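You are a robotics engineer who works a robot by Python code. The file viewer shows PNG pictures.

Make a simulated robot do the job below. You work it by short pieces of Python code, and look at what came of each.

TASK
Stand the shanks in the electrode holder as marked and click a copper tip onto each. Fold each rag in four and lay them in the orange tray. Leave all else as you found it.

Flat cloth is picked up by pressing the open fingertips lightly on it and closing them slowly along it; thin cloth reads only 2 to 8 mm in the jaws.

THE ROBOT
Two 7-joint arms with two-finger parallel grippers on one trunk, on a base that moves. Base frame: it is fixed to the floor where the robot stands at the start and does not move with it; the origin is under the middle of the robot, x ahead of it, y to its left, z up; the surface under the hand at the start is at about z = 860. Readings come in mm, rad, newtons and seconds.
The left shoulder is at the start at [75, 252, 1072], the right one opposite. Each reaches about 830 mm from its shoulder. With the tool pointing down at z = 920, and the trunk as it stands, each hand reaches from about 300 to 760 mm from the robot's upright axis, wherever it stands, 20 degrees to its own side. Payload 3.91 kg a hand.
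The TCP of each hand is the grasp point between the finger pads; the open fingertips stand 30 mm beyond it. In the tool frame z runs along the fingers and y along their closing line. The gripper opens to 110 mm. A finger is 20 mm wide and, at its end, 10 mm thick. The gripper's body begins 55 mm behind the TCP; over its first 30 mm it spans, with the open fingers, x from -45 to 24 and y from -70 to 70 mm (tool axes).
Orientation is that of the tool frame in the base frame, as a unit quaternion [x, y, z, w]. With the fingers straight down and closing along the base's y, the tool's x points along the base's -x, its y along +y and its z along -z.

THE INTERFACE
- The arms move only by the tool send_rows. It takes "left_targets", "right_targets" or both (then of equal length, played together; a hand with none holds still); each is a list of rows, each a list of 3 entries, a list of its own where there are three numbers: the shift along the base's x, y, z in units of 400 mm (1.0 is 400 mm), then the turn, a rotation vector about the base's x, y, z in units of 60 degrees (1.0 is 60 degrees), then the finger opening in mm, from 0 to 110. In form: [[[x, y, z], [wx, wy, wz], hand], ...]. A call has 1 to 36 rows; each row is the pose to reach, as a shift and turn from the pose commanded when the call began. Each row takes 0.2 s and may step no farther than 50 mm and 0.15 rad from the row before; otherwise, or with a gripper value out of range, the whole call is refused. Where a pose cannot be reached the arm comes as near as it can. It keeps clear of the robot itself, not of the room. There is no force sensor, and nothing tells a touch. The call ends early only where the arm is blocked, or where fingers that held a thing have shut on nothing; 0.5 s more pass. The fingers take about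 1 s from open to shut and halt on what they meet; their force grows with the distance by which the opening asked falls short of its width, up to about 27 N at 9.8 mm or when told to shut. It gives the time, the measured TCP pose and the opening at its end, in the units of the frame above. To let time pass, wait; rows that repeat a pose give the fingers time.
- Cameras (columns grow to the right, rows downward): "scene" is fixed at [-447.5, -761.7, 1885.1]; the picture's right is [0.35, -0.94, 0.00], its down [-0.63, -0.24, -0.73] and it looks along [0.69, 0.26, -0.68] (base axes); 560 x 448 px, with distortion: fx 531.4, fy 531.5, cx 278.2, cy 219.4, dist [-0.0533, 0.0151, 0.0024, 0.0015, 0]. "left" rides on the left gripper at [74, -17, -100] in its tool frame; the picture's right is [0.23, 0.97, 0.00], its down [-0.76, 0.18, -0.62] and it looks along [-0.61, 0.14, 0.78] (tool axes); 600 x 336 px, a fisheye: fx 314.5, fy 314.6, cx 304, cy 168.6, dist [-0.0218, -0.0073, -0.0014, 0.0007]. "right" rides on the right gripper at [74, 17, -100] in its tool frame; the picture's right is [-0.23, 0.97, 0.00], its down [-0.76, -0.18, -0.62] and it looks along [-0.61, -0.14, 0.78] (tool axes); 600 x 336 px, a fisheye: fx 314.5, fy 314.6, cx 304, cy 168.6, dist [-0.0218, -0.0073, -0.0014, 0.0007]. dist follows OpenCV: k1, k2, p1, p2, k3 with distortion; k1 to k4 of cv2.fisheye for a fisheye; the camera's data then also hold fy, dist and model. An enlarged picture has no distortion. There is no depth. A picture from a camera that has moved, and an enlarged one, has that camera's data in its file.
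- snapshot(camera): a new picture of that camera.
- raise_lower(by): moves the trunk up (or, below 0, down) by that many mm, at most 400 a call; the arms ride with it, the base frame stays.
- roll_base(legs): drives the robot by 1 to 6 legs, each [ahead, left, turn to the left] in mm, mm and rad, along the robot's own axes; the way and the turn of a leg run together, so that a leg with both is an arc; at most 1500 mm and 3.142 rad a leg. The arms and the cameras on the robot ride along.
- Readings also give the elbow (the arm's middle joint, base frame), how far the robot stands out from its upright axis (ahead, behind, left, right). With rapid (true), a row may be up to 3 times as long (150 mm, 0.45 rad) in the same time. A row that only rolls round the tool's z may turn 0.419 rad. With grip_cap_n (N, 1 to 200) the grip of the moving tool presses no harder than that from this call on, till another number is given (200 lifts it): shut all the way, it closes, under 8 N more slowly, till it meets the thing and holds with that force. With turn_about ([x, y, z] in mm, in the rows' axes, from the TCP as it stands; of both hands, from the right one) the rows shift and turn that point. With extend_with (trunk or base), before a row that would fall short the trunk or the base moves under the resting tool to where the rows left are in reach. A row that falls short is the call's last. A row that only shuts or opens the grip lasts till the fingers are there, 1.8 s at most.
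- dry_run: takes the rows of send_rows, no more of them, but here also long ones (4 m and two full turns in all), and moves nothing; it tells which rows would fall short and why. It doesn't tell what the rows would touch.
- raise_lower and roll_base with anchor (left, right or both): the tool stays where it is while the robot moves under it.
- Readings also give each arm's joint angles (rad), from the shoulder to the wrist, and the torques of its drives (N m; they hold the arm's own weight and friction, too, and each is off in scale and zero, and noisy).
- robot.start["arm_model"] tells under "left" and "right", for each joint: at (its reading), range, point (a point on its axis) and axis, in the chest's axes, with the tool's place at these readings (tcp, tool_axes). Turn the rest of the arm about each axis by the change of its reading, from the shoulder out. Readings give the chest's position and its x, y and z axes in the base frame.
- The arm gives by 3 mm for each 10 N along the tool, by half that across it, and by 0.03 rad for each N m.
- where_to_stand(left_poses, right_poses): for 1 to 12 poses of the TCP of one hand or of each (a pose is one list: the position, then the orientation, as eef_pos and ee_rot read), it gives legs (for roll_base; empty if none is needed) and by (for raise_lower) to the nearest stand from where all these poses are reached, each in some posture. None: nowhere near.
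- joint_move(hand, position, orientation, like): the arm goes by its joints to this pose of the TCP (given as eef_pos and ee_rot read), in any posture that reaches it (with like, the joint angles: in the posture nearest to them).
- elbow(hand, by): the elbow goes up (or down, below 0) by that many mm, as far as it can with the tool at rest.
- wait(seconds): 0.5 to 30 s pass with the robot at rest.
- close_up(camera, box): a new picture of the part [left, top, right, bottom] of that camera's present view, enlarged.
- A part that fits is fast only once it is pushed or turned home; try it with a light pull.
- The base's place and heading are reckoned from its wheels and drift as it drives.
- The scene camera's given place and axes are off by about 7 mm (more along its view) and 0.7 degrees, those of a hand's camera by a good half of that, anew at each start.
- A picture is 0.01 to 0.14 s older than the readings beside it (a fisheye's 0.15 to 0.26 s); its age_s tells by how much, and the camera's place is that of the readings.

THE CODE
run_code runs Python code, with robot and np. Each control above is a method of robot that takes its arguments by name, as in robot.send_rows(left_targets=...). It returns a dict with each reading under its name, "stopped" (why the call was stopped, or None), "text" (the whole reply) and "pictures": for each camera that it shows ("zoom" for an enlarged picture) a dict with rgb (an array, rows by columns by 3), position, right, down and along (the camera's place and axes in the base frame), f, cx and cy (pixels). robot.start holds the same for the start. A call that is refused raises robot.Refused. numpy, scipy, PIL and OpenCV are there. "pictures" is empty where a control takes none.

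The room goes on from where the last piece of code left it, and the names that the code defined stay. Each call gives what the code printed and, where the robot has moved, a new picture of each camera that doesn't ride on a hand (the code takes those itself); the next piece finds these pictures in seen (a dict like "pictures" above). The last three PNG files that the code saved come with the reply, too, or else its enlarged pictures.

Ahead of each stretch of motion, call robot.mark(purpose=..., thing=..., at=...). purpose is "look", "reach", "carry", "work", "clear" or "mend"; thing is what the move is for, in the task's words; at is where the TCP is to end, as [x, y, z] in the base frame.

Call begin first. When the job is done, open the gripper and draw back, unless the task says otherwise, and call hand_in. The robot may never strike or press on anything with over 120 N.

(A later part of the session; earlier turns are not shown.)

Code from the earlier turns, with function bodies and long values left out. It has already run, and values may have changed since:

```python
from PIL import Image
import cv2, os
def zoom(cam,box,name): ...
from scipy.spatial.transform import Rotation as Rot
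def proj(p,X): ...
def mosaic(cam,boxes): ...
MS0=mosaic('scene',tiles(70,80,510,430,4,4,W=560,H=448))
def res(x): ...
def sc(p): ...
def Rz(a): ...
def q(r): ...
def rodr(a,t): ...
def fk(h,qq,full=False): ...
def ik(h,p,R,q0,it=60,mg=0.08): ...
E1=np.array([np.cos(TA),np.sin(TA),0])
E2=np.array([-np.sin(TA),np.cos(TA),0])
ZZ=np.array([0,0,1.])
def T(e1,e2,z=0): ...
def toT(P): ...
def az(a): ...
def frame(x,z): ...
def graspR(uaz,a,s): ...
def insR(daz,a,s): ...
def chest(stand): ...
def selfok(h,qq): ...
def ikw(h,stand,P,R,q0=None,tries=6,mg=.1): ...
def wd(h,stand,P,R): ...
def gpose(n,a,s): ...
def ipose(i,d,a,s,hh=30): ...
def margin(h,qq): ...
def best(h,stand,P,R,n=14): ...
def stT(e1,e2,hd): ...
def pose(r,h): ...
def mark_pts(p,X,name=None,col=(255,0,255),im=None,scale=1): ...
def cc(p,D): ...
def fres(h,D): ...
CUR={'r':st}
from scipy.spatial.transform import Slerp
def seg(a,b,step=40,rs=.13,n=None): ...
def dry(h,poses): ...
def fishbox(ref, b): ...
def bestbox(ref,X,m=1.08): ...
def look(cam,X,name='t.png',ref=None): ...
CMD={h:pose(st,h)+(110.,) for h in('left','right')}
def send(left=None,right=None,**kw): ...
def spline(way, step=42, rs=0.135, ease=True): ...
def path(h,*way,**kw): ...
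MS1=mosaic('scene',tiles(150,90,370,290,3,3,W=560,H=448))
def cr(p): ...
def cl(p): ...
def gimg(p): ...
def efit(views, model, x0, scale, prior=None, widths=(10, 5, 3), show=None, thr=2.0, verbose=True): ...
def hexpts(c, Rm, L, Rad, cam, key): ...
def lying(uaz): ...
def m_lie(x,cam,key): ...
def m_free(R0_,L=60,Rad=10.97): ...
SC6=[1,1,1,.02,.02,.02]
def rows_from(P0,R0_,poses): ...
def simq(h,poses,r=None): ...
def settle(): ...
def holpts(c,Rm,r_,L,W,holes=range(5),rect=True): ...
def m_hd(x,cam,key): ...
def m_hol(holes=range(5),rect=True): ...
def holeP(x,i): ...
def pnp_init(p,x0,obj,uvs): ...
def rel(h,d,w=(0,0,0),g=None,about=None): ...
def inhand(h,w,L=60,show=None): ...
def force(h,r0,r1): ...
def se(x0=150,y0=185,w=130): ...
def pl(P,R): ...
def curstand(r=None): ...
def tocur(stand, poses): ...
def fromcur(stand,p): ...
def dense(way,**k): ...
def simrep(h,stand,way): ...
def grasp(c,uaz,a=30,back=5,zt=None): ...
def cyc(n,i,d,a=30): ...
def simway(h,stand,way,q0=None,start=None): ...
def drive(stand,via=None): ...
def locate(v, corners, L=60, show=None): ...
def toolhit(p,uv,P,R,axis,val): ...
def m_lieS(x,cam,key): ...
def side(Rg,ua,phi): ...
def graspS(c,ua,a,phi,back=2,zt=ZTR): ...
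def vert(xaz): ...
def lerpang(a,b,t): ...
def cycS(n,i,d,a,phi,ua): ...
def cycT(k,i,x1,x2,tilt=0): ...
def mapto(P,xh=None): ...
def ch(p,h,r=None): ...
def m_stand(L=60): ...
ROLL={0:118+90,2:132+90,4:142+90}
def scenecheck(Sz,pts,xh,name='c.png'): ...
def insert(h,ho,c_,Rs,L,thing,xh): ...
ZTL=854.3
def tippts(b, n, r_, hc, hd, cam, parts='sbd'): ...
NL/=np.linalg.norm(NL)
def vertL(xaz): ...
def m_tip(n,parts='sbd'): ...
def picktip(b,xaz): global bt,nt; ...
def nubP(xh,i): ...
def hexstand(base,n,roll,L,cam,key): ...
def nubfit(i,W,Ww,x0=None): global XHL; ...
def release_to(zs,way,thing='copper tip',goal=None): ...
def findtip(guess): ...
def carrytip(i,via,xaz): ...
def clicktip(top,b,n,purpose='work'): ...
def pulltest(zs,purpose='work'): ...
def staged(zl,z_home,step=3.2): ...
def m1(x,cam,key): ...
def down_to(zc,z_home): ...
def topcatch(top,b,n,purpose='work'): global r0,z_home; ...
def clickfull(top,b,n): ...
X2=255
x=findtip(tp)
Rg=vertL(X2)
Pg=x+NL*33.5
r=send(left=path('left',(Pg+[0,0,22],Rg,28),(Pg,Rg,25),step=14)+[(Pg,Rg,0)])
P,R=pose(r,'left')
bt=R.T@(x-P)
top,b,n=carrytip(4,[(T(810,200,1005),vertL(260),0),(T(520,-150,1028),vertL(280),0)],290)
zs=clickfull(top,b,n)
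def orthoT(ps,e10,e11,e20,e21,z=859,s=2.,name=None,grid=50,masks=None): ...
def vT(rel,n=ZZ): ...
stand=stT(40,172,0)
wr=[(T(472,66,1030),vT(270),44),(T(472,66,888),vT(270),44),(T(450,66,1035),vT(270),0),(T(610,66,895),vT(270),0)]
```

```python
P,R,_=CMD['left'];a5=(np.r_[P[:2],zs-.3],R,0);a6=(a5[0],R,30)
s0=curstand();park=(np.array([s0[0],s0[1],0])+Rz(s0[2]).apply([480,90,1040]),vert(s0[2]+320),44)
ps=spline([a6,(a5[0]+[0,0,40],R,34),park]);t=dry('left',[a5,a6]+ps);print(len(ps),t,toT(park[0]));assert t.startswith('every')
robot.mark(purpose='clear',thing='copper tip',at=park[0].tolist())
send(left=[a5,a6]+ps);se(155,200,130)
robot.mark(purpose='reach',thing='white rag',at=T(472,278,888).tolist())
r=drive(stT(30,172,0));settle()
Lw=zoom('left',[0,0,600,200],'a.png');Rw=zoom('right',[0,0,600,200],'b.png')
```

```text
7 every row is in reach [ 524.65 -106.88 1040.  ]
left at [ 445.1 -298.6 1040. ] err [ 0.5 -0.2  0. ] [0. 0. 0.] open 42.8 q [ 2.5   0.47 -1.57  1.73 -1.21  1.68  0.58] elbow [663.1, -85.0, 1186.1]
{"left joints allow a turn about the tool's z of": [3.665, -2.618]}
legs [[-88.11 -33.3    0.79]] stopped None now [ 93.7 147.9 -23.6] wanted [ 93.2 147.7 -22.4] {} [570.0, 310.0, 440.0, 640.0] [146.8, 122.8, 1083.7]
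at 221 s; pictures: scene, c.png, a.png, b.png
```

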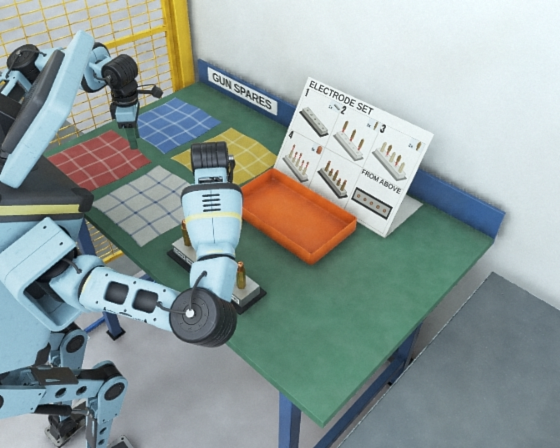

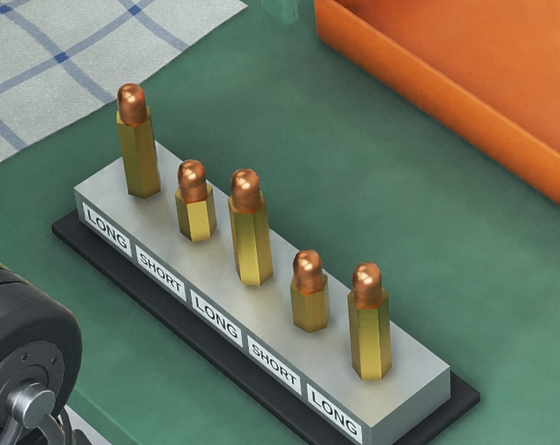

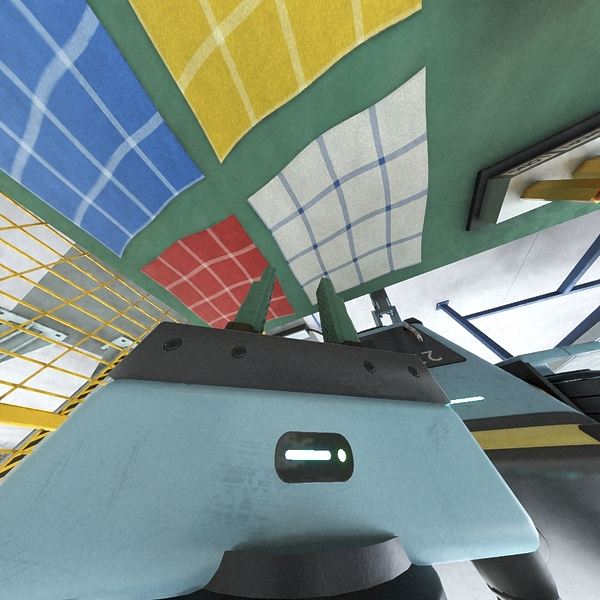

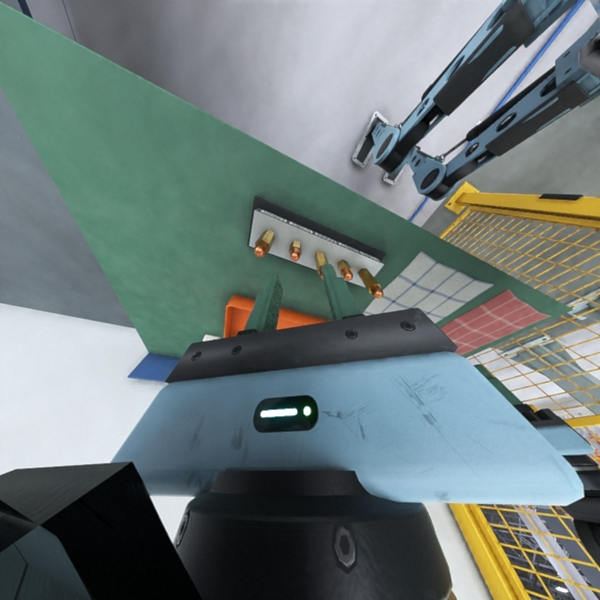

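```python
ML=[ch(p,'left') for p in mosaic('left',[[150,0,400,120],[330,0,600,120],[150,60,450,220],[0,0,250,120],[0,0,600,60]])]
orthoT(ML,290,920,-80,640,z=ZTL+1,s=1.6,name='a.png')
Ww=zoom('right',[150,0,480,170],'t.png');ww=ch(Ww,'right')
def mall(x,cam,key):
    Rh=Rot.from_rotvec(x[3:6]).as_matrix();P,Tn,_=holpts(x[:3],Rh,7,260,60.1,(),True);P=[P];Tn=[Tn];keys=[]
    for j in range(5):
        a,b,k=hexstand(holeP(x,j),Rh[:,2],ROLL[j],60 if j%2==0 else 32,cam,None if key is None else key[j]);P.append(a);Tn.append(b);keys.append(k)
    return np.vstack(P),np.vstack(Tn),keys
XHR=efit([ww],mall,[326,-307,894.5,0,0,-.405],SC6,widths=(14,8,4,2),show='b.png',prior=lambda x:x[3:5]/.005);print(XHR,XHR[3:]*1000,toT(holeP(XHR,0)));os.remove('t.png')
```

```text
fit n 1024 med 0.3
[ 325.2  -311.    892.35   -0.01    0.01   -0.4 ] [  -7.77   11.33 -400.94] [420.11 -63.99 891.37]
at 221 s; pictures: a.png, b.png
```

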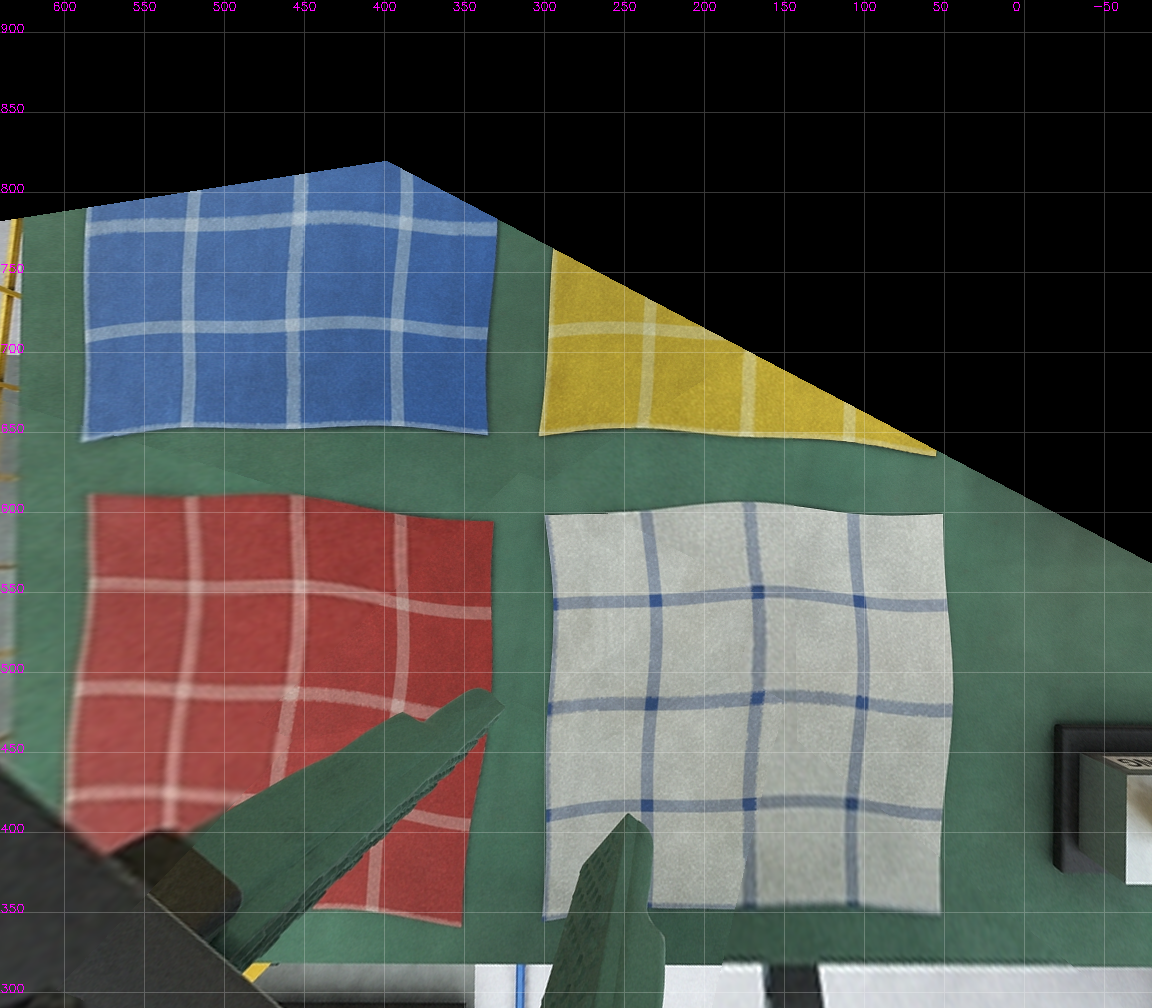

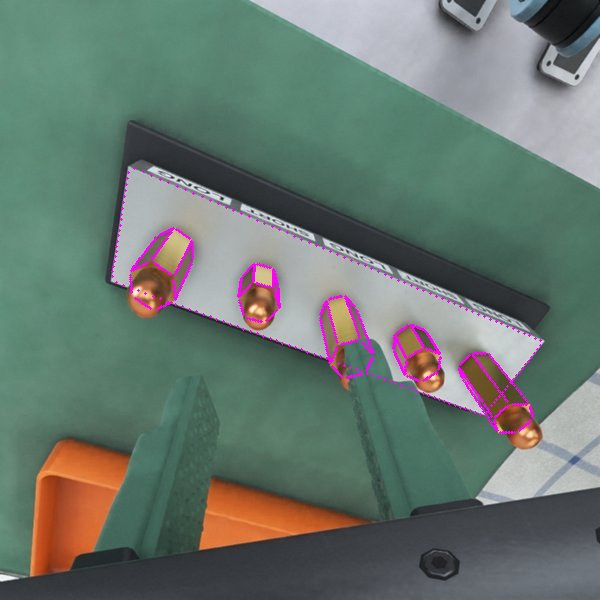

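```python
def nrm(h):
    v={'left':[.011,-.007,0],'right':[.006,.002,0]}[h];n=Rz(curstand()[2]).apply(v)+ZZ;return n/np.linalg.norm(n)
def both(wl,wr,step=42,rs=.135):
    a=path('left',*wl,step=step,rs=rs);b=path('right',*wr,step=step,rs=rs);n=max(len(a),len(b))
    def rs_(ps,h):
        if len(ps)==n:return ps
        full=[CMD[h]]+ps;t=np.linspace(0,len(ps),n+1)[1:];o=[]
        for x in t:
            i=min(int(x),len(ps)-1);f=x-i;A,B=full[i],full[i+1];o.append((A[0]+(B[0]-A[0])*f,Slerp([0,1],Rot.from_matrix([A[1],B[1]]))(min(f,1)).as_matrix(),A[2]+(B[2]-A[2])*f))
        return o
    return rs_(a,'left'),rs_(b,'right')
def dry2(a,b):
    try: return robot.dry_run(left_targets=rows_from(*pose(CUR['r'],'left'),a),right_targets=rows_from(*pose(CUR['r'],'right'),b))['text']
    except robot.Refused as e: return 'REFUSED '+str(e)
RL,RR=vT(270,nrm('left')),vT(270,nrm('right'))
PL,PR=T(475.5,272,885),T(475.5,70,886)
a,b=both([(PL+[0,0,70],RL,44),(PL+[0,0,28],RL,44)],[(T(470,20,1050),vT(255),44),(PR+[0,0,80],RR,44),(PR+[0,0,28],RR,44)])
print(len(a),dry2(a,b));print(simq('right',b)[::-2]);print([toT(p[0]).round() for p in b]);print([toT(p[0]+p[1]@[74,17,-100]).round() for p in b])
```

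```text
11 every row is in reach
[[   2.17    0.52   -1.53    1.96    1.64   -1.62   -0.15    0.    283.81 -363.77 1089.23]
 [   2.26    0.53   -1.46    1.94    1.75   -1.69   -0.13    0.02  278.9  -364.51 1118.4 ]
 [   2.38    0.62   -1.4     1.93    1.88   -1.79   -0.      0.02  248.34 -380.89 1150.37]
 [   2.42    0.83   -1.38    2.02    1.94   -1.84    0.13    0.02  186.62 -414.76 1150.97]
 [   2.44    1.05   -1.38    2.09    1.96   -1.89    0.22    0.02  116.24 -437.88 1138.85]
 [   2.47    1.26   -1.38    2.09    1.95   -1.96    0.25    0.06   48.81 -445.12 1122.41]]
[array([ 411., -191., 1059.]), array([ 421., -154., 1057.]), array([ 431., -117., 1056.]), array([ 442.,  -81., 1054.]), array([ 452.,  -44., 1053.]), array([ 462.,   -7., 1051.]), array([ 470.,   26., 1036.]), array([ 473.,   47., 1005.]), array([475.,  64., 971.]), array([475.,  70., 933.]), array([476.,  70., 914.])]
[array([ 341., -222., 1159.]), array([ 356., -193., 1157.]), array([ 371., -164., 1156.]), array([ 387., -134., 1154.]), array([ 404., -103., 1153.]), array([ 421.,  -71., 1151.]), array([ 437.,  -43., 1136.]), array([ 448.,  -24., 1105.]), array([ 456.,   -9., 1071.]), array([ 459.,   -4., 1033.]), array([ 459.,   -4., 1014.])]
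at 221 s; pictures: scene
```

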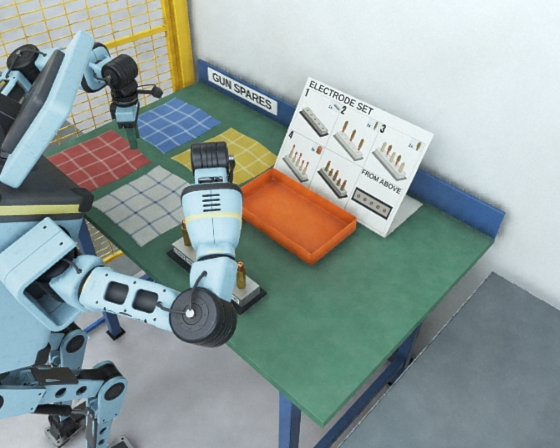

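```python
robot.mark(purpose='reach',thing='white rag',at=PL.tolist())
r=send(left=a,right=b);settle()
def views(boxes=([130,0,470,200],),name='a.png'):
    A=zoom('left',boxes[0],'t.png');B=zoom('right',boxes[-1],'t.png');os.remove('t.png');Image.fromarray(np.hstack([A['rgb'],B['rgb']])).save(name);return ch(A,'left'),ch(B,'right')
vl,vr=views()
Image.fromarray(np.hstack([orthoT([vl],330,620,150,340,z=ZTL+1,s=2,grid=25),orthoT([vr],330,620,10,200,z=857.5,s=2,grid=25)])).save('b.png')
zoom('scene',[70,130,250,275],'c.png');
```

```text
left at [542.7  71.3 912.8] err [-0.5  0.5 -0.2] [-0.   -0.01 -0.  ] open 42.8 q [ 2.24  0.58 -1.62  2.   -1.47  1.56 -0.13] elbow [594.1, 374.1, 1107.9]
right at [ 465.8 -115.2  913.7] err [-0.6  0.9 -0.3] [-0. -0. -0.] open 44.3 q [ 2.16  0.52 -1.53  1.96  1.63 -1.62 -0.14] elbow [283.8, -362.9, 1087.8]
{"left joints allow a turn about the tool's z of": [2.793, -3.142], "right joints allow a turn about the tool's z of": [3.142, -2.793]}
at 224 s; pictures: scene, a.png, b.png, c.png
```

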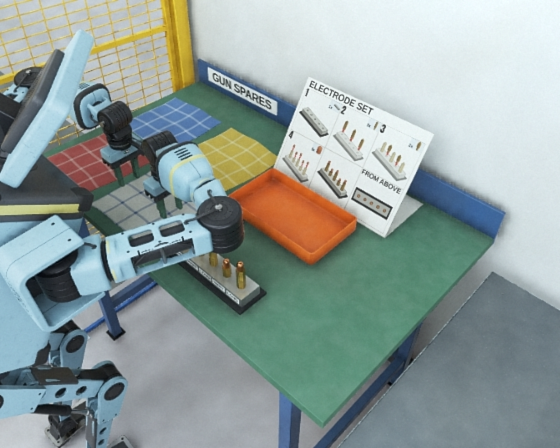

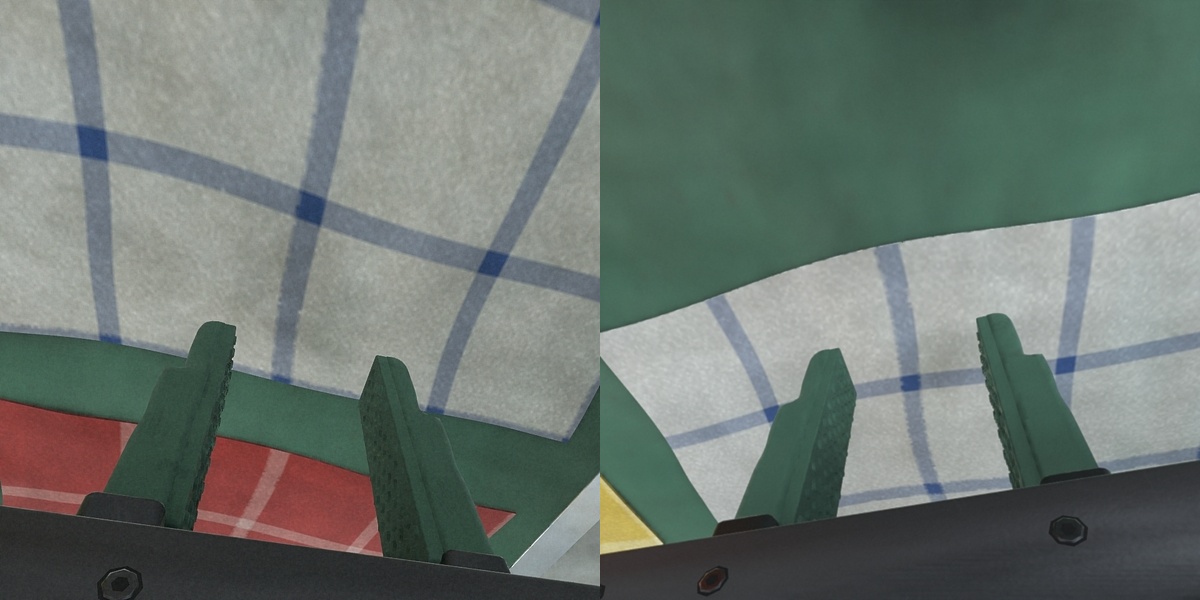

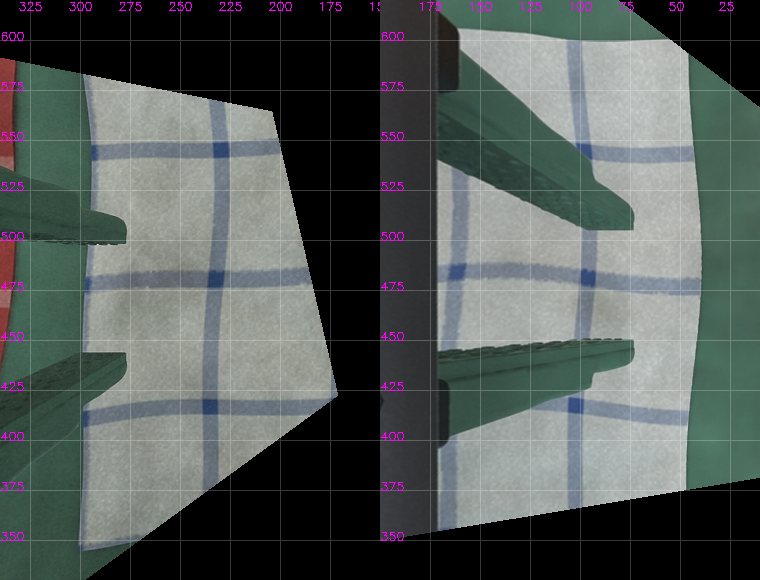

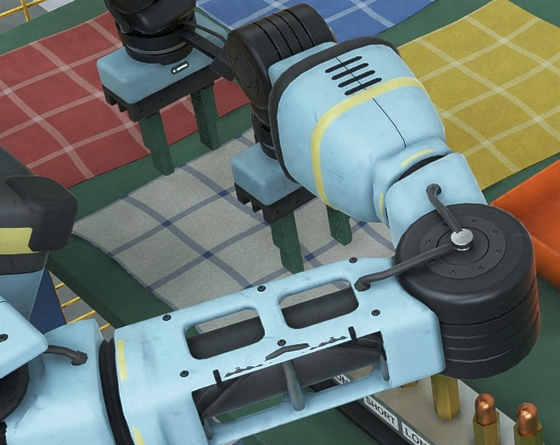

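```python
PL,PR=T(475.5,272,883.5),T(476,64,885);r0=CUR['r']
robot.mark(purpose='reach',thing='white rag',at=PL.tolist())
def lin2(A,B,n): return dict(left=seg(CMD['left'],A,n=n),right=seg(CMD['right'],B,n=n))
aL=[(PL+[0,0,z],RL,44) for z in(18,9,4,0)];aR=[(PR+[0,0,z],RR,44) for z in(18,9,4,0)]
r=send(left=aL,right=aR);print(force('left',r0,r)[0],force('right',r0,r)[0])
```

```text
left at [542.3  71.2 888. ] err [-0.9  0.4  4.5] [-0.   -0.01  0.  ] open 42.8 q [ 2.22  0.57 -1.66  2.   -1.51  1.51 -0.13] elbow [595.1, 372.9, 1097.9]
right at [ 464.4 -121.3  889.9] err [-0.2  0.5  4.9] [-0.   -0.01 -0.  ] open 44.3 q [ 2.14  0.54 -1.57  1.97  1.58 -1.58 -0.16] elbow [278.9, -367.9, 1077.9]
{"left joints allow a turn about the tool's z of": [2.793, -3.142], "right joints allow a turn about the tool's z of": [3.142, -2.793]}
[ -0.61  -1.54 -11.27] [  0.83   1.96 -12.89]
at 225 s; pictures: scene
```

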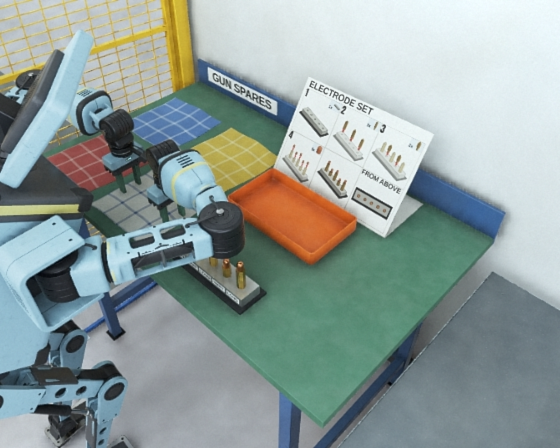

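```python
PL,PR=PL+[0,0,2.2],PR+[0,0,2.6]
robot.mark(purpose='work',thing='white rag',at=PL.tolist())
gs=[44,39,34,29,24,19,14,0]
r=send(left=[(PL,RL,g) for g in gs],right=[(PR,RR,g) for g in gs]);settle();print(force('left',r0,r)[0],force('right',r0,r)[0])
views(([200,40,400,220],));zoom('scene',[90,140,210,240],'c.png');
```

```text
left at [543.4  70.6 888.6] err [ 0.2 -0.2  2.9] [-0.01  0.   -0.  ] open 2.5 q [ 2.21  0.58 -1.66  2.   -1.51  1.51 -0.13] elbow [595.0, 373.1, 1097.0]
right at [ 463.9 -120.7  890.1] err [-0.7  1.1  2.5] [-0.   -0.01 -0.  ] open 2.5 q [ 2.13  0.54 -1.57  1.98  1.59 -1.58 -0.16] elbow [278.9, -367.9, 1077.9]
{"left joints allow a turn about the tool's z of": [2.793, -3.142], "right joints allow a turn about the tool's z of": [3.142, -2.793]}
[-0.89  2.13 -7.16] [ 0.72 -1.01 -5.72]
at 229 s; pictures: scene, a.png, c.png
```

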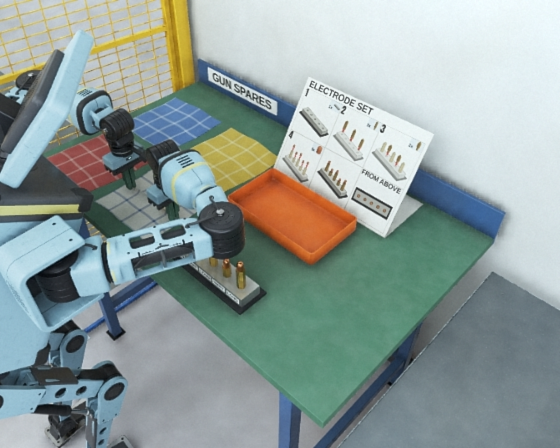

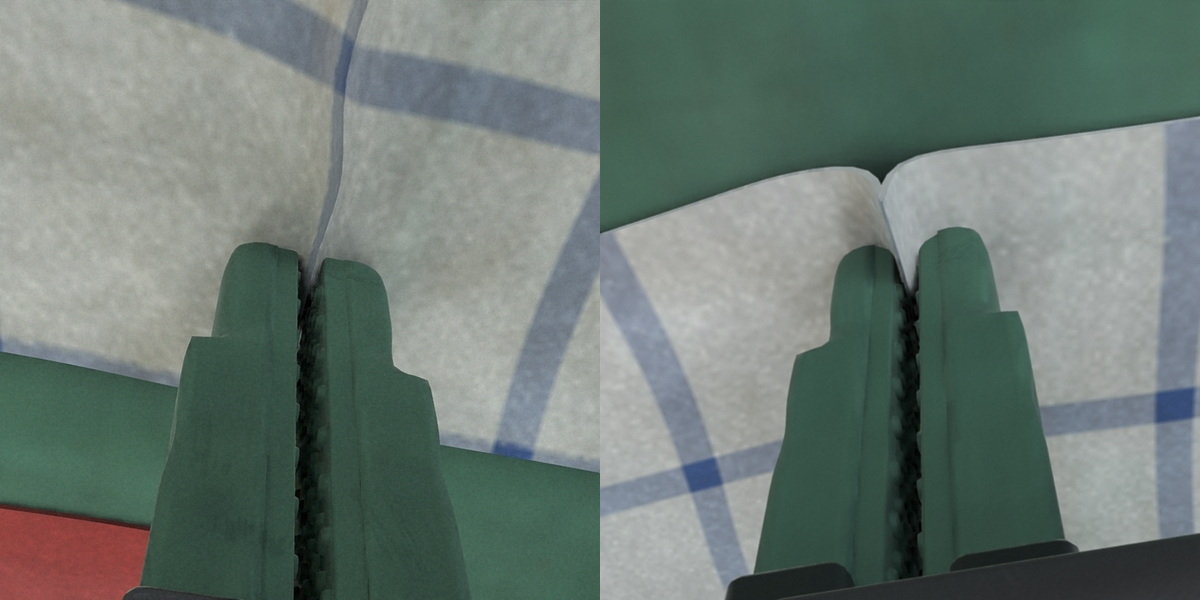

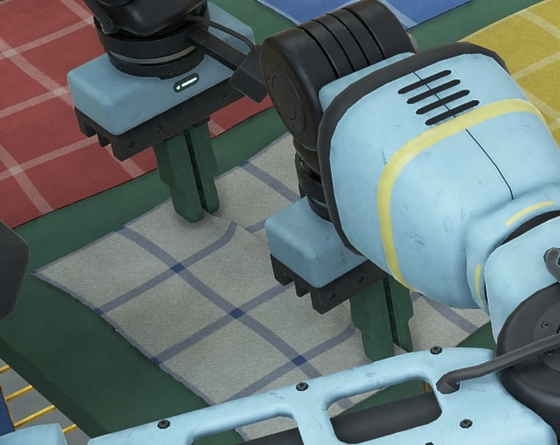

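```python
d=ZZ*128-E1*25
robot.mark(purpose='work',thing='white rag',at=(PL+d).tolist())
a,b=both([(PL+d,RL,0)],[(PR+d,RR,0)],step=22);print(dry2(a,b))
r=send(left=a,right=b);settle()
views(([100,0,500,240],));zoom('scene',[70,110,230,250],'c.png');
```

```text
every row is in reach
left at [ 519.1   80.8 1014.3] err [-1.   0.5  0.6] [0.   0.01 0.  ] open 2.5 q [ 2.41  0.58 -1.49  2.   -1.23  1.69 -0.09] elbow [583.0, 378.0, 1161.1]
right at [ 440.9 -111.5 1016.1] err [-0.6  0.8  0.5] [ 0.   -0.01 -0.  ] open 2.5 q [ 2.34  0.53 -1.4   1.98  1.86 -1.74 -0.1 ] elbow [273.0, -363.1, 1144.1]
{"left joints allow a turn about the tool's z of": [2.967, -3.316], "right joints allow a turn about the tool's z of": [3.316, -2.967]}
at 232 s; pictures: scene, a.png, c.png
```

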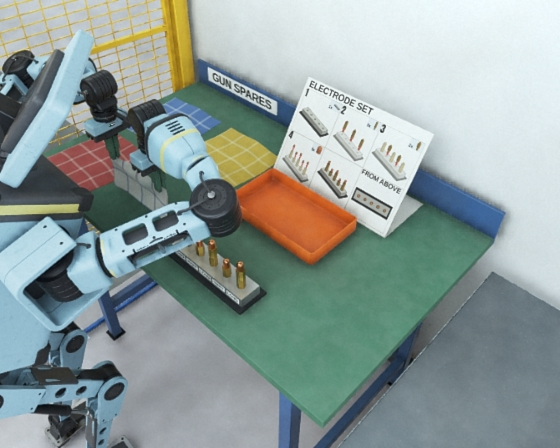

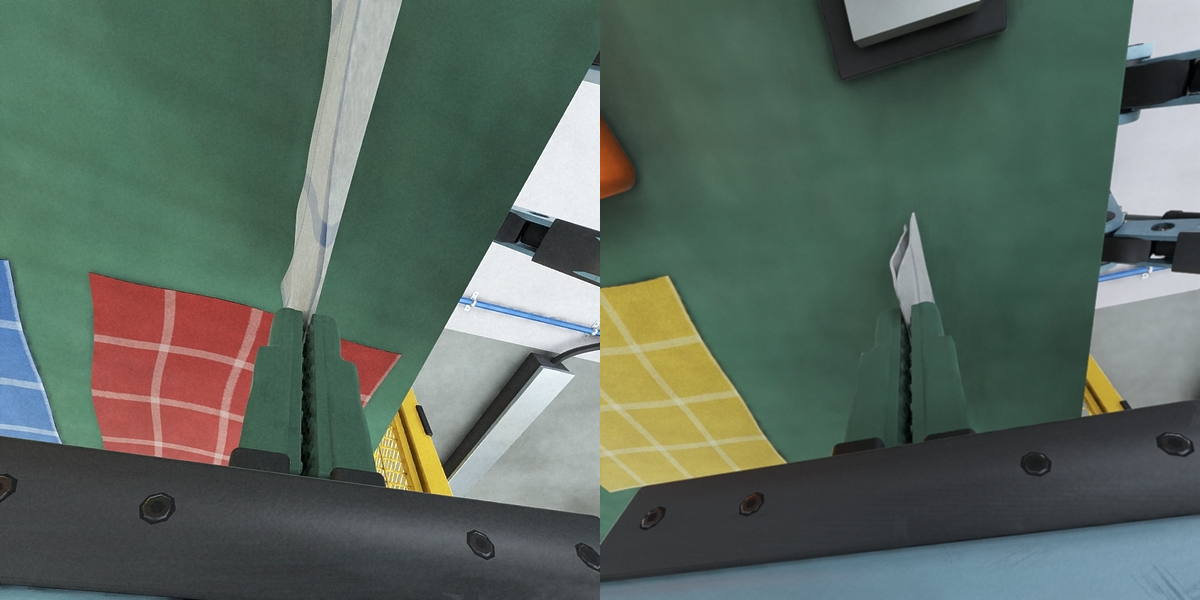

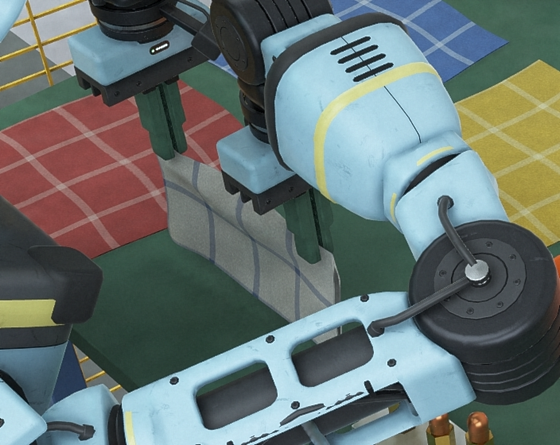

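```python
ZC={'left':858.0,'right':859.9}   # fingertip height when it touches one layer of cloth
def tipPose(h,e1,e2,hgt,R,g=0): return (T(e1,e2,ZC[h]+hgt)-30*R[:,2],R,g)
def lean(R,dirv,deg): return Rot.from_rotvec(np.cross(ZZ,dirv)*np.radians(deg)).as_matrix()@R
prof=[(478,108,0),(512,84,8),(552,46,22),(588,13,35)]
wl=[tipPose('left',e,272,hh,lean(RL,E1,l)) for e,hh,l in prof];wr=[tipPose('right',e,64,hh,lean(RR,E1,l)) for e,hh,l in prof]
a,b=both(wl,wr,step=20);t=dry2(a,b);print(len(a),t,simq('right',b)[-1],simq('left',a)[-1]);assert t.startswith('every')
robot.mark(purpose='work',thing='white rag',at=wl[-1][0].tolist())
r=send(left=a,right=b);settle()
views(([100,0,500,240],));zoom('scene',[90,110,250,250],'c.png');
```

```text
11 every row is in reach [   2.2    -0.02   -2.02    0.54    2.3    -1.96   -1.04    0.24  379.33 -216.08 1088.05] [   2.18    0.08   -1.87    0.66   -0.96    1.96   -0.95    0.13  567.72  212.65 1083.67]
left at [662.9  22.2 895.7] err [-0.4  1.1  0.3] [-0.  0.  0.] open 2.5 q [ 2.13  0.1  -1.71  0.68 -1.1   2.   -0.92] elbow [570.0, 217.1, 1071.1]
right at [ 584.4 -170.1  897.6] err [0.2 0.9 0.2] [ 0.   -0.01  0.  ] open 2.5 q [ 2.15  0.   -1.78  0.56  2.09 -2.01 -1.  ] elbow [378.0, -222.1, 1075.2]
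{"left joints allow a turn about the tool's z of": [2.094, -4.014], "right joints allow a turn about the tool's z of": [4.189, -1.92]}
at 235 s; pictures: scene, a.png, c.png
```

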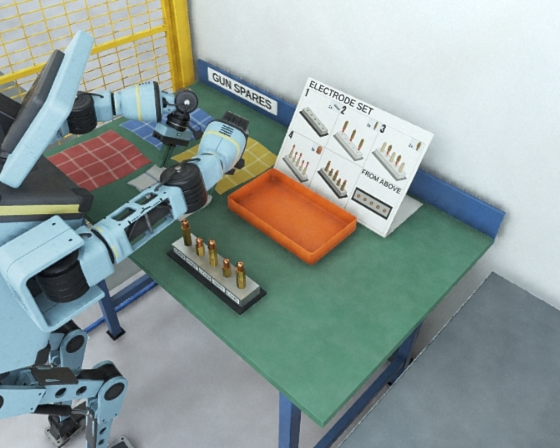

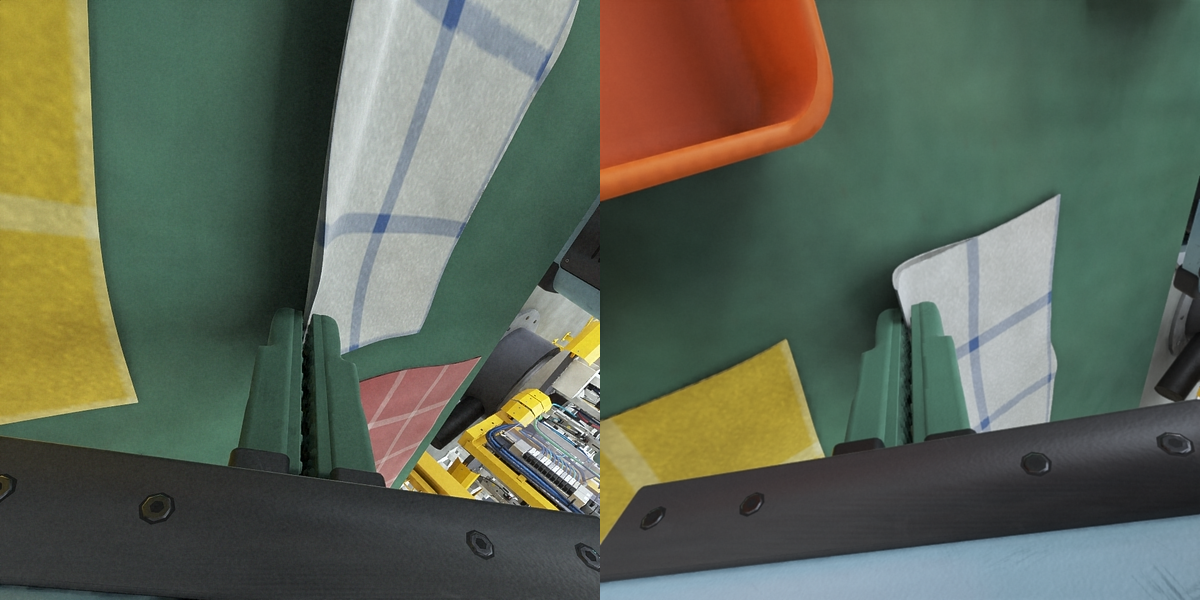

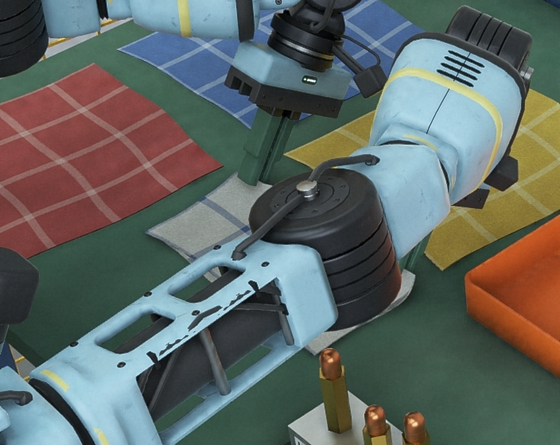

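```python
LN=12
def second(e1far,e1near,e2l,e2r):
    RL2=lean(vT(360,nrm('left')),E1,LN);RR2=lean(vT(180,nrm('right')),-E1,LN)
    off=10*np.sin(np.radians(LN))
    return (lambda hh,g: tipPose('left',e1far,e2l,hh+off,RL2,g)),(lambda hh,g: tipPose('right',e1near,e2r,hh+off,RR2,g))
fL,fR=second(589,503,171,164.5)
rel1=[(588,13,35,20),(604,30,24,22),(598,65,12,30)]
wl=[tipPose('left',e,272,hh,lean(RL,E1,l),g) for e,hh,l,g in rel1]+[tipPose('left',600,235,62,lean(vT(315),E1,12),40),fL(34,44)]
wr=[tipPose('right',e,64,hh,lean(RR,E1,l),g) for e,hh,l,g in rel1]+[tipPose('right',520,80,66,vT(235),36),tipPose('right',495,135,55,lean(vT(195),-E1,9),42),fR(34,44)]
sv=dict(CMD);CMD['left'],CMD['right']=wl[0],wr[0];a,b=both(wl[1:],wr[1:]);CMD.update(sv)
a=[wl[0]]+a;b=[wr[0]]+b;print(len(a),dry2(a+[fL(0,44)],b+[fR(0,44)]));print(simq('left',a)[::-3]);print(simq('right',b)[::-3])
body=np.array([[x,y,z] for x in(-26,0,26) for y in(-57,-30,0,30,57) for z in(-55,-80,-110)]+[[-46,y,z] for y in(-18,0,18) for z in(-58,-75,-95)]+[[x,y,z] for x in(60,100) for y in(-38,0,38) for z in(-95,-130)]+[[45*np.cos(t),45*np.sin(t),z] for t in np.arange(8)*np.pi/4 for z in(-135,-190,-235)]+[[x,y,z] for x in(-10,10) for y in(-38,38) for z in(0,-30)],float)
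from scipy.spatial.distance import cdist
def handgap(a,b): return [round(cdist(p[0]+body@p[1].T,q_[0]+body@q_[1].T).min()) for p,q_ in zip(a,b)]
print(handgap(a,b))
```

```text
17 every row is in reach
[[   2.43    0.02   -2.05    1.05   -0.89    1.49    0.89    0.07  548.9   199.89 1161.75]
 [   2.44    0.1    -2.      1.1    -0.94    1.52    0.56    0.19  558.96  223.48 1164.72]
 [   2.44    0.18   -1.95    1.14   -0.99    1.56    0.16    0.15  568.54  250.7  1165.92]
 [   2.42    0.24   -1.91    1.18   -1.03    1.59   -0.22    0.15  574.99  269.15 1161.71]
 [   2.41    0.29   -1.87    1.21   -1.08    1.62   -0.61    0.02  579.98  284.77 1156.19]
 [   2.21    0.12   -1.87    0.75   -0.97    1.9    -0.92    0.    572.22  223.86 1094.07]]
[[   2.88    0.     -2.27    1.84    2.09   -0.84    1.4     0.25  303.45 -195.6  1289.  ]
 [   2.87    0.16   -2.22    1.88    2.09   -0.95    1.      0.01  285.68 -243.82 1284.73]
 [   2.78    0.28   -2.16    1.81    2.1    -1.1     0.48    0.    280.88 -285.24 1258.9 ]
 [   2.67    0.33   -2.09    1.64    2.14   -1.27   -0.06    0.01  288.75 -305.14 1227.46]
 [   2.51    0.26   -2.02    1.27    2.19   -1.5    -0.65    0.08  321.56 -291.58 1186.28]
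 [   2.25    0.02   -2.01    0.65    2.29   -1.88   -1.      0.    373.88 -229.87 1102.19]]
[61, 61, 61, 61, 51, 44, 47, 66, 80, 75, 67, 51, 43, 44, 41, 34, 34]
at 235 s; pictures: scene
```

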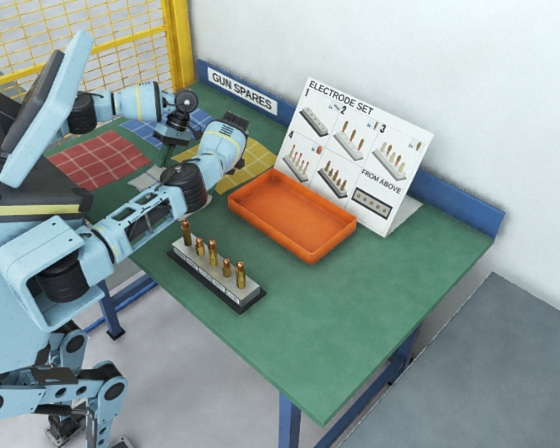

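```python
robot.mark(purpose='clear',thing='white rag',at=wl[2][0].tolist())
r=send(left=a[:1],right=b[:1])
robot.mark(purpose='reach',thing='white rag',at=fL(0,44)[0].tolist())
r=send(left=a[1:],right=b[1:]);settle()
vl,vr=views(([60,0,540,200],))
Image.fromarray(np.hstack([orthoT([vl],450,650,20,330,z=ZTL+3,s=2,grid=25),orthoT([vr],450,650,20,330,z=859.5,s=2,grid=25)])).save('b.png')
zoom('scene',[90,110,250,250],'c.png');
```

```text
left at [662.9  21.8 895.6] err [-0.4  0.7  0.2] [-0.  0.  0.] open 20.5 q [ 2.13  0.1  -1.71  0.68 -1.1   2.   -0.91] elbow [570.0, 217.1, 1071.1]
right at [ 584.1 -170.5  897.5] err [-0.1  0.5  0.1] [ 0. -0.  0.] open 20.5 q [ 2.15  0.   -1.78  0.56  2.09 -2.01 -1.  ] elbow [378.1, -222.1, 1074.9]
{"left joints allow a turn about the tool's z of": [2.094, -4.014], "right joints allow a turn about the tool's z of": [4.189, -1.92]}
left at [615.6 -67.5 923.9] err [-0.2  1.   0.5] [ 0. -0.  0.] open 42.5 q [ 2.33  0.06 -1.83  1.05 -1.1   1.6   0.96] elbow [560.0, 209.0, 1133.0]
right at [522.4 -35.7 925.6] err [0.2 1.1 0.2] [-0.  0. -0.] open 43.6 q [ 2.57  0.18 -1.93  1.83  1.74 -1.22  1.56] elbow [327.0, -266.0, 1206.9]
{"left joints allow a turn about the tool's z of": [4.014, -2.269], "right joints allow a turn about the tool's z of": [1.571, -4.538]}
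at 240 s; pictures: scene, a.png, b.png, c.png
```

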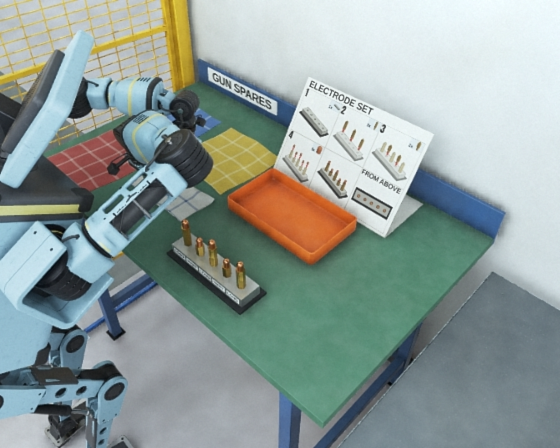

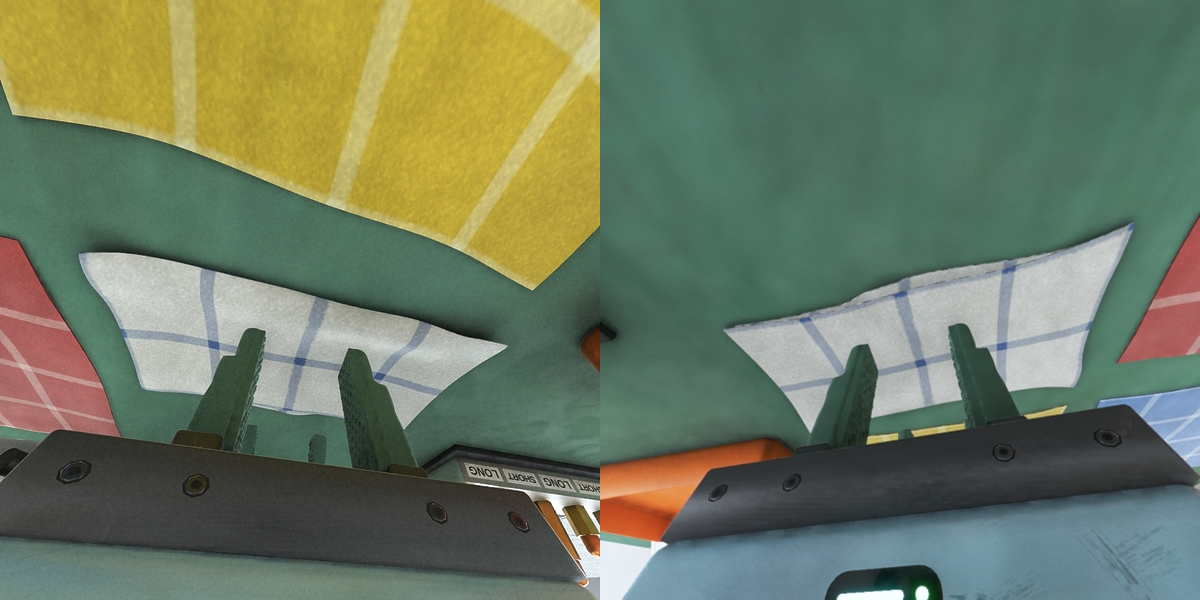

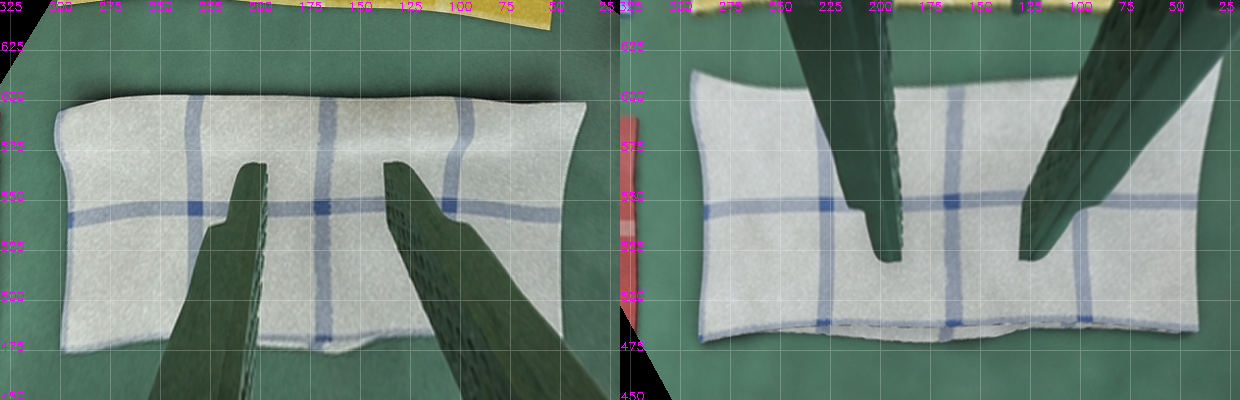

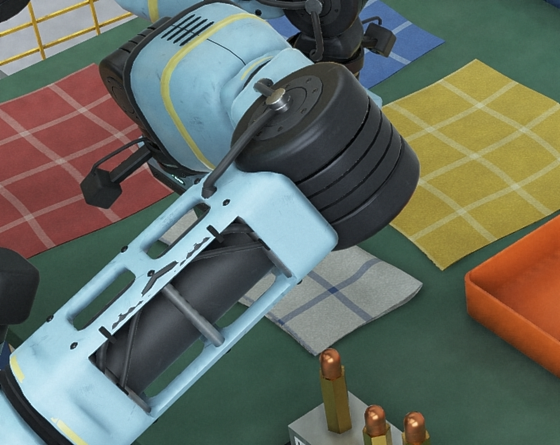

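```python
fL,fR=second(583.5,505,172.5,164.5);r0=CUR['r']
robot.mark(purpose='reach',thing='white rag',at=fL(0,44)[0].tolist())
r=send(left=[fL(z,44) for z in(22,11,4,0)],right=[fR(z,44) for z in(22,11,4,0)]);print(force('left',r0,r)[0],force('right',r0,r)[0])
eL,eR=[pose(r,h)[0][2]-CMD[h][0][2] for h in('left','right')];print(eL,eR)
```

```text
left at [610.7 -64.1 889.8] err [-0.5  0.9  0.4] [ 0. -0. -0.] open 42.5 q [ 2.28  0.08 -1.85  1.1  -1.13  1.54  0.98] elbow [564.9, 213.3, 1117.0]
right at [523.8 -36.8 892.7] err [-0.2  0.7  1.3] [-0.01  0.    0.  ] open 43.2 q [ 2.51  0.17 -1.97  1.83  1.66 -1.18  1.58] elbow [336.2, -265.9, 1189.0]
{"left joints allow a turn about the tool's z of": [4.014, -2.269], "right joints allow a turn about the tool's z of": [1.396, -4.538]}
[-0.52 -0.23 -0.48] [ 0.73  0.64 -4.18]
0.4465807217685551 1.3393541698061426
at 241 s; pictures: scene
```

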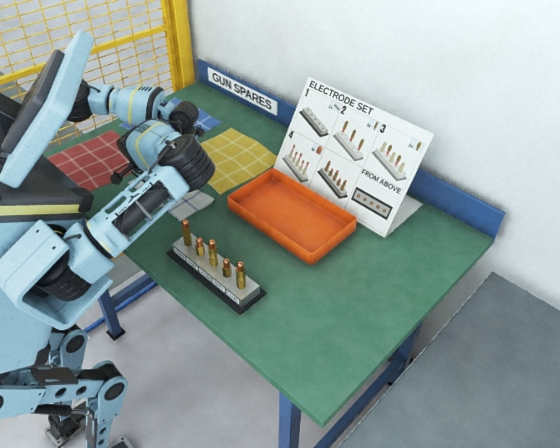

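```python
robot.mark(purpose='work',thing='white rag',at=fL(-2.5,44)[0].tolist())
r=send(left=[fL(-2.6,g) for g in gs],right=[fR(-1.3,g) for g in gs]);settle();print(force('left',r0,r)[0],force('right',r0,r)[0])
views(([200,40,400,220],));
```

```text
left at [610.5 -65.  889.4] err [-0.7  0.   2.6] [-0. -0. -0.] open 4.3 q [ 2.28  0.08 -1.85  1.1  -1.13  1.53  0.98] elbow [564.9, 213.2, 1115.8]
right at [523.1 -36.4 892.5] err [-0.9  1.1  2.4] [-0. -0.  0.] open 3.6 q [ 2.51  0.17 -1.97  1.84  1.66 -1.17  1.59] elbow [336.1, -265.9, 1188.0]
{"left joints allow a turn about the tool's z of": [4.014, -2.269], "right joints allow a turn about the tool's z of": [1.396, -4.538]}
[ 1.48  0.96 -3.89] [-1.69 -0.59 -5.14]
at 250 s; pictures: scene, a.png
```

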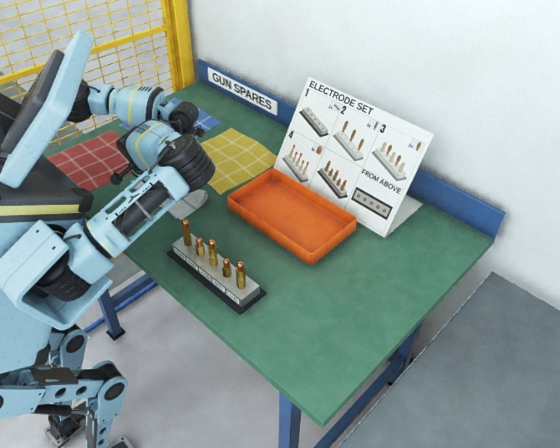

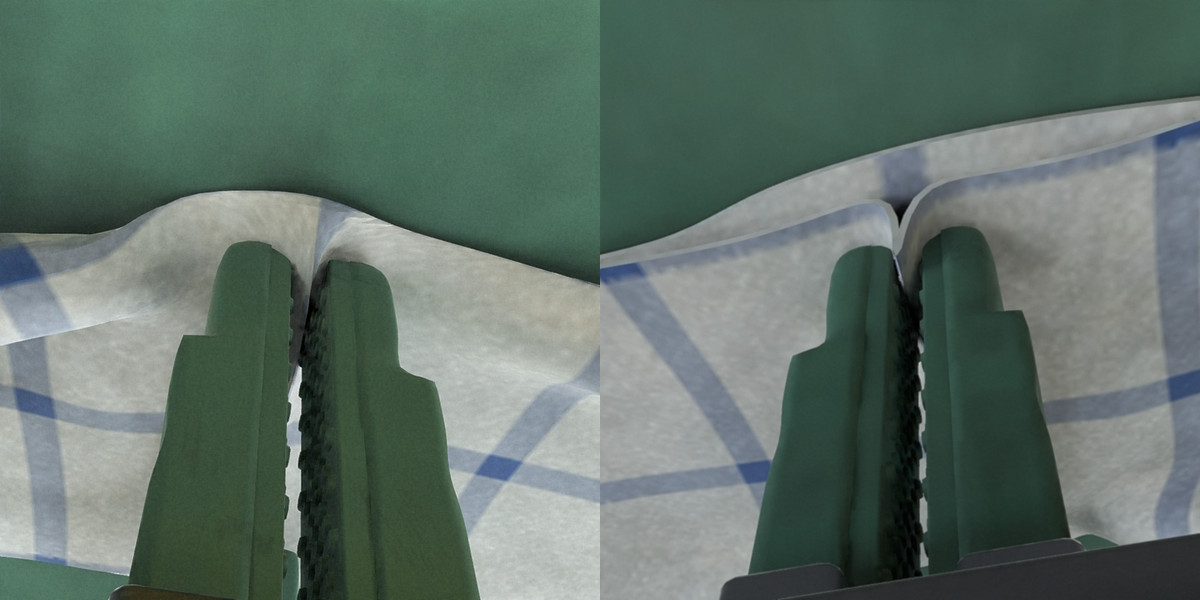

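```python
vl,vr=views(([130,0,470,200],))
p2=ch(zoom('right',[200,40,400,220],'t.png'),'right');os.remove('t.png')
orthoT([p2,vr],465,535,110,220,z=858.5,s=8,grid=5,name='b.png')
P,R=pose(CUR['r'],'right');print([toT(P+R@[x,0,30]) for x in(-10,10)])
```

```text
[array([513.6 , 165.18, 865.2 ]), array([494.03, 165.1 , 861.09])]
at 250 s; pictures: a.png, b.png
```

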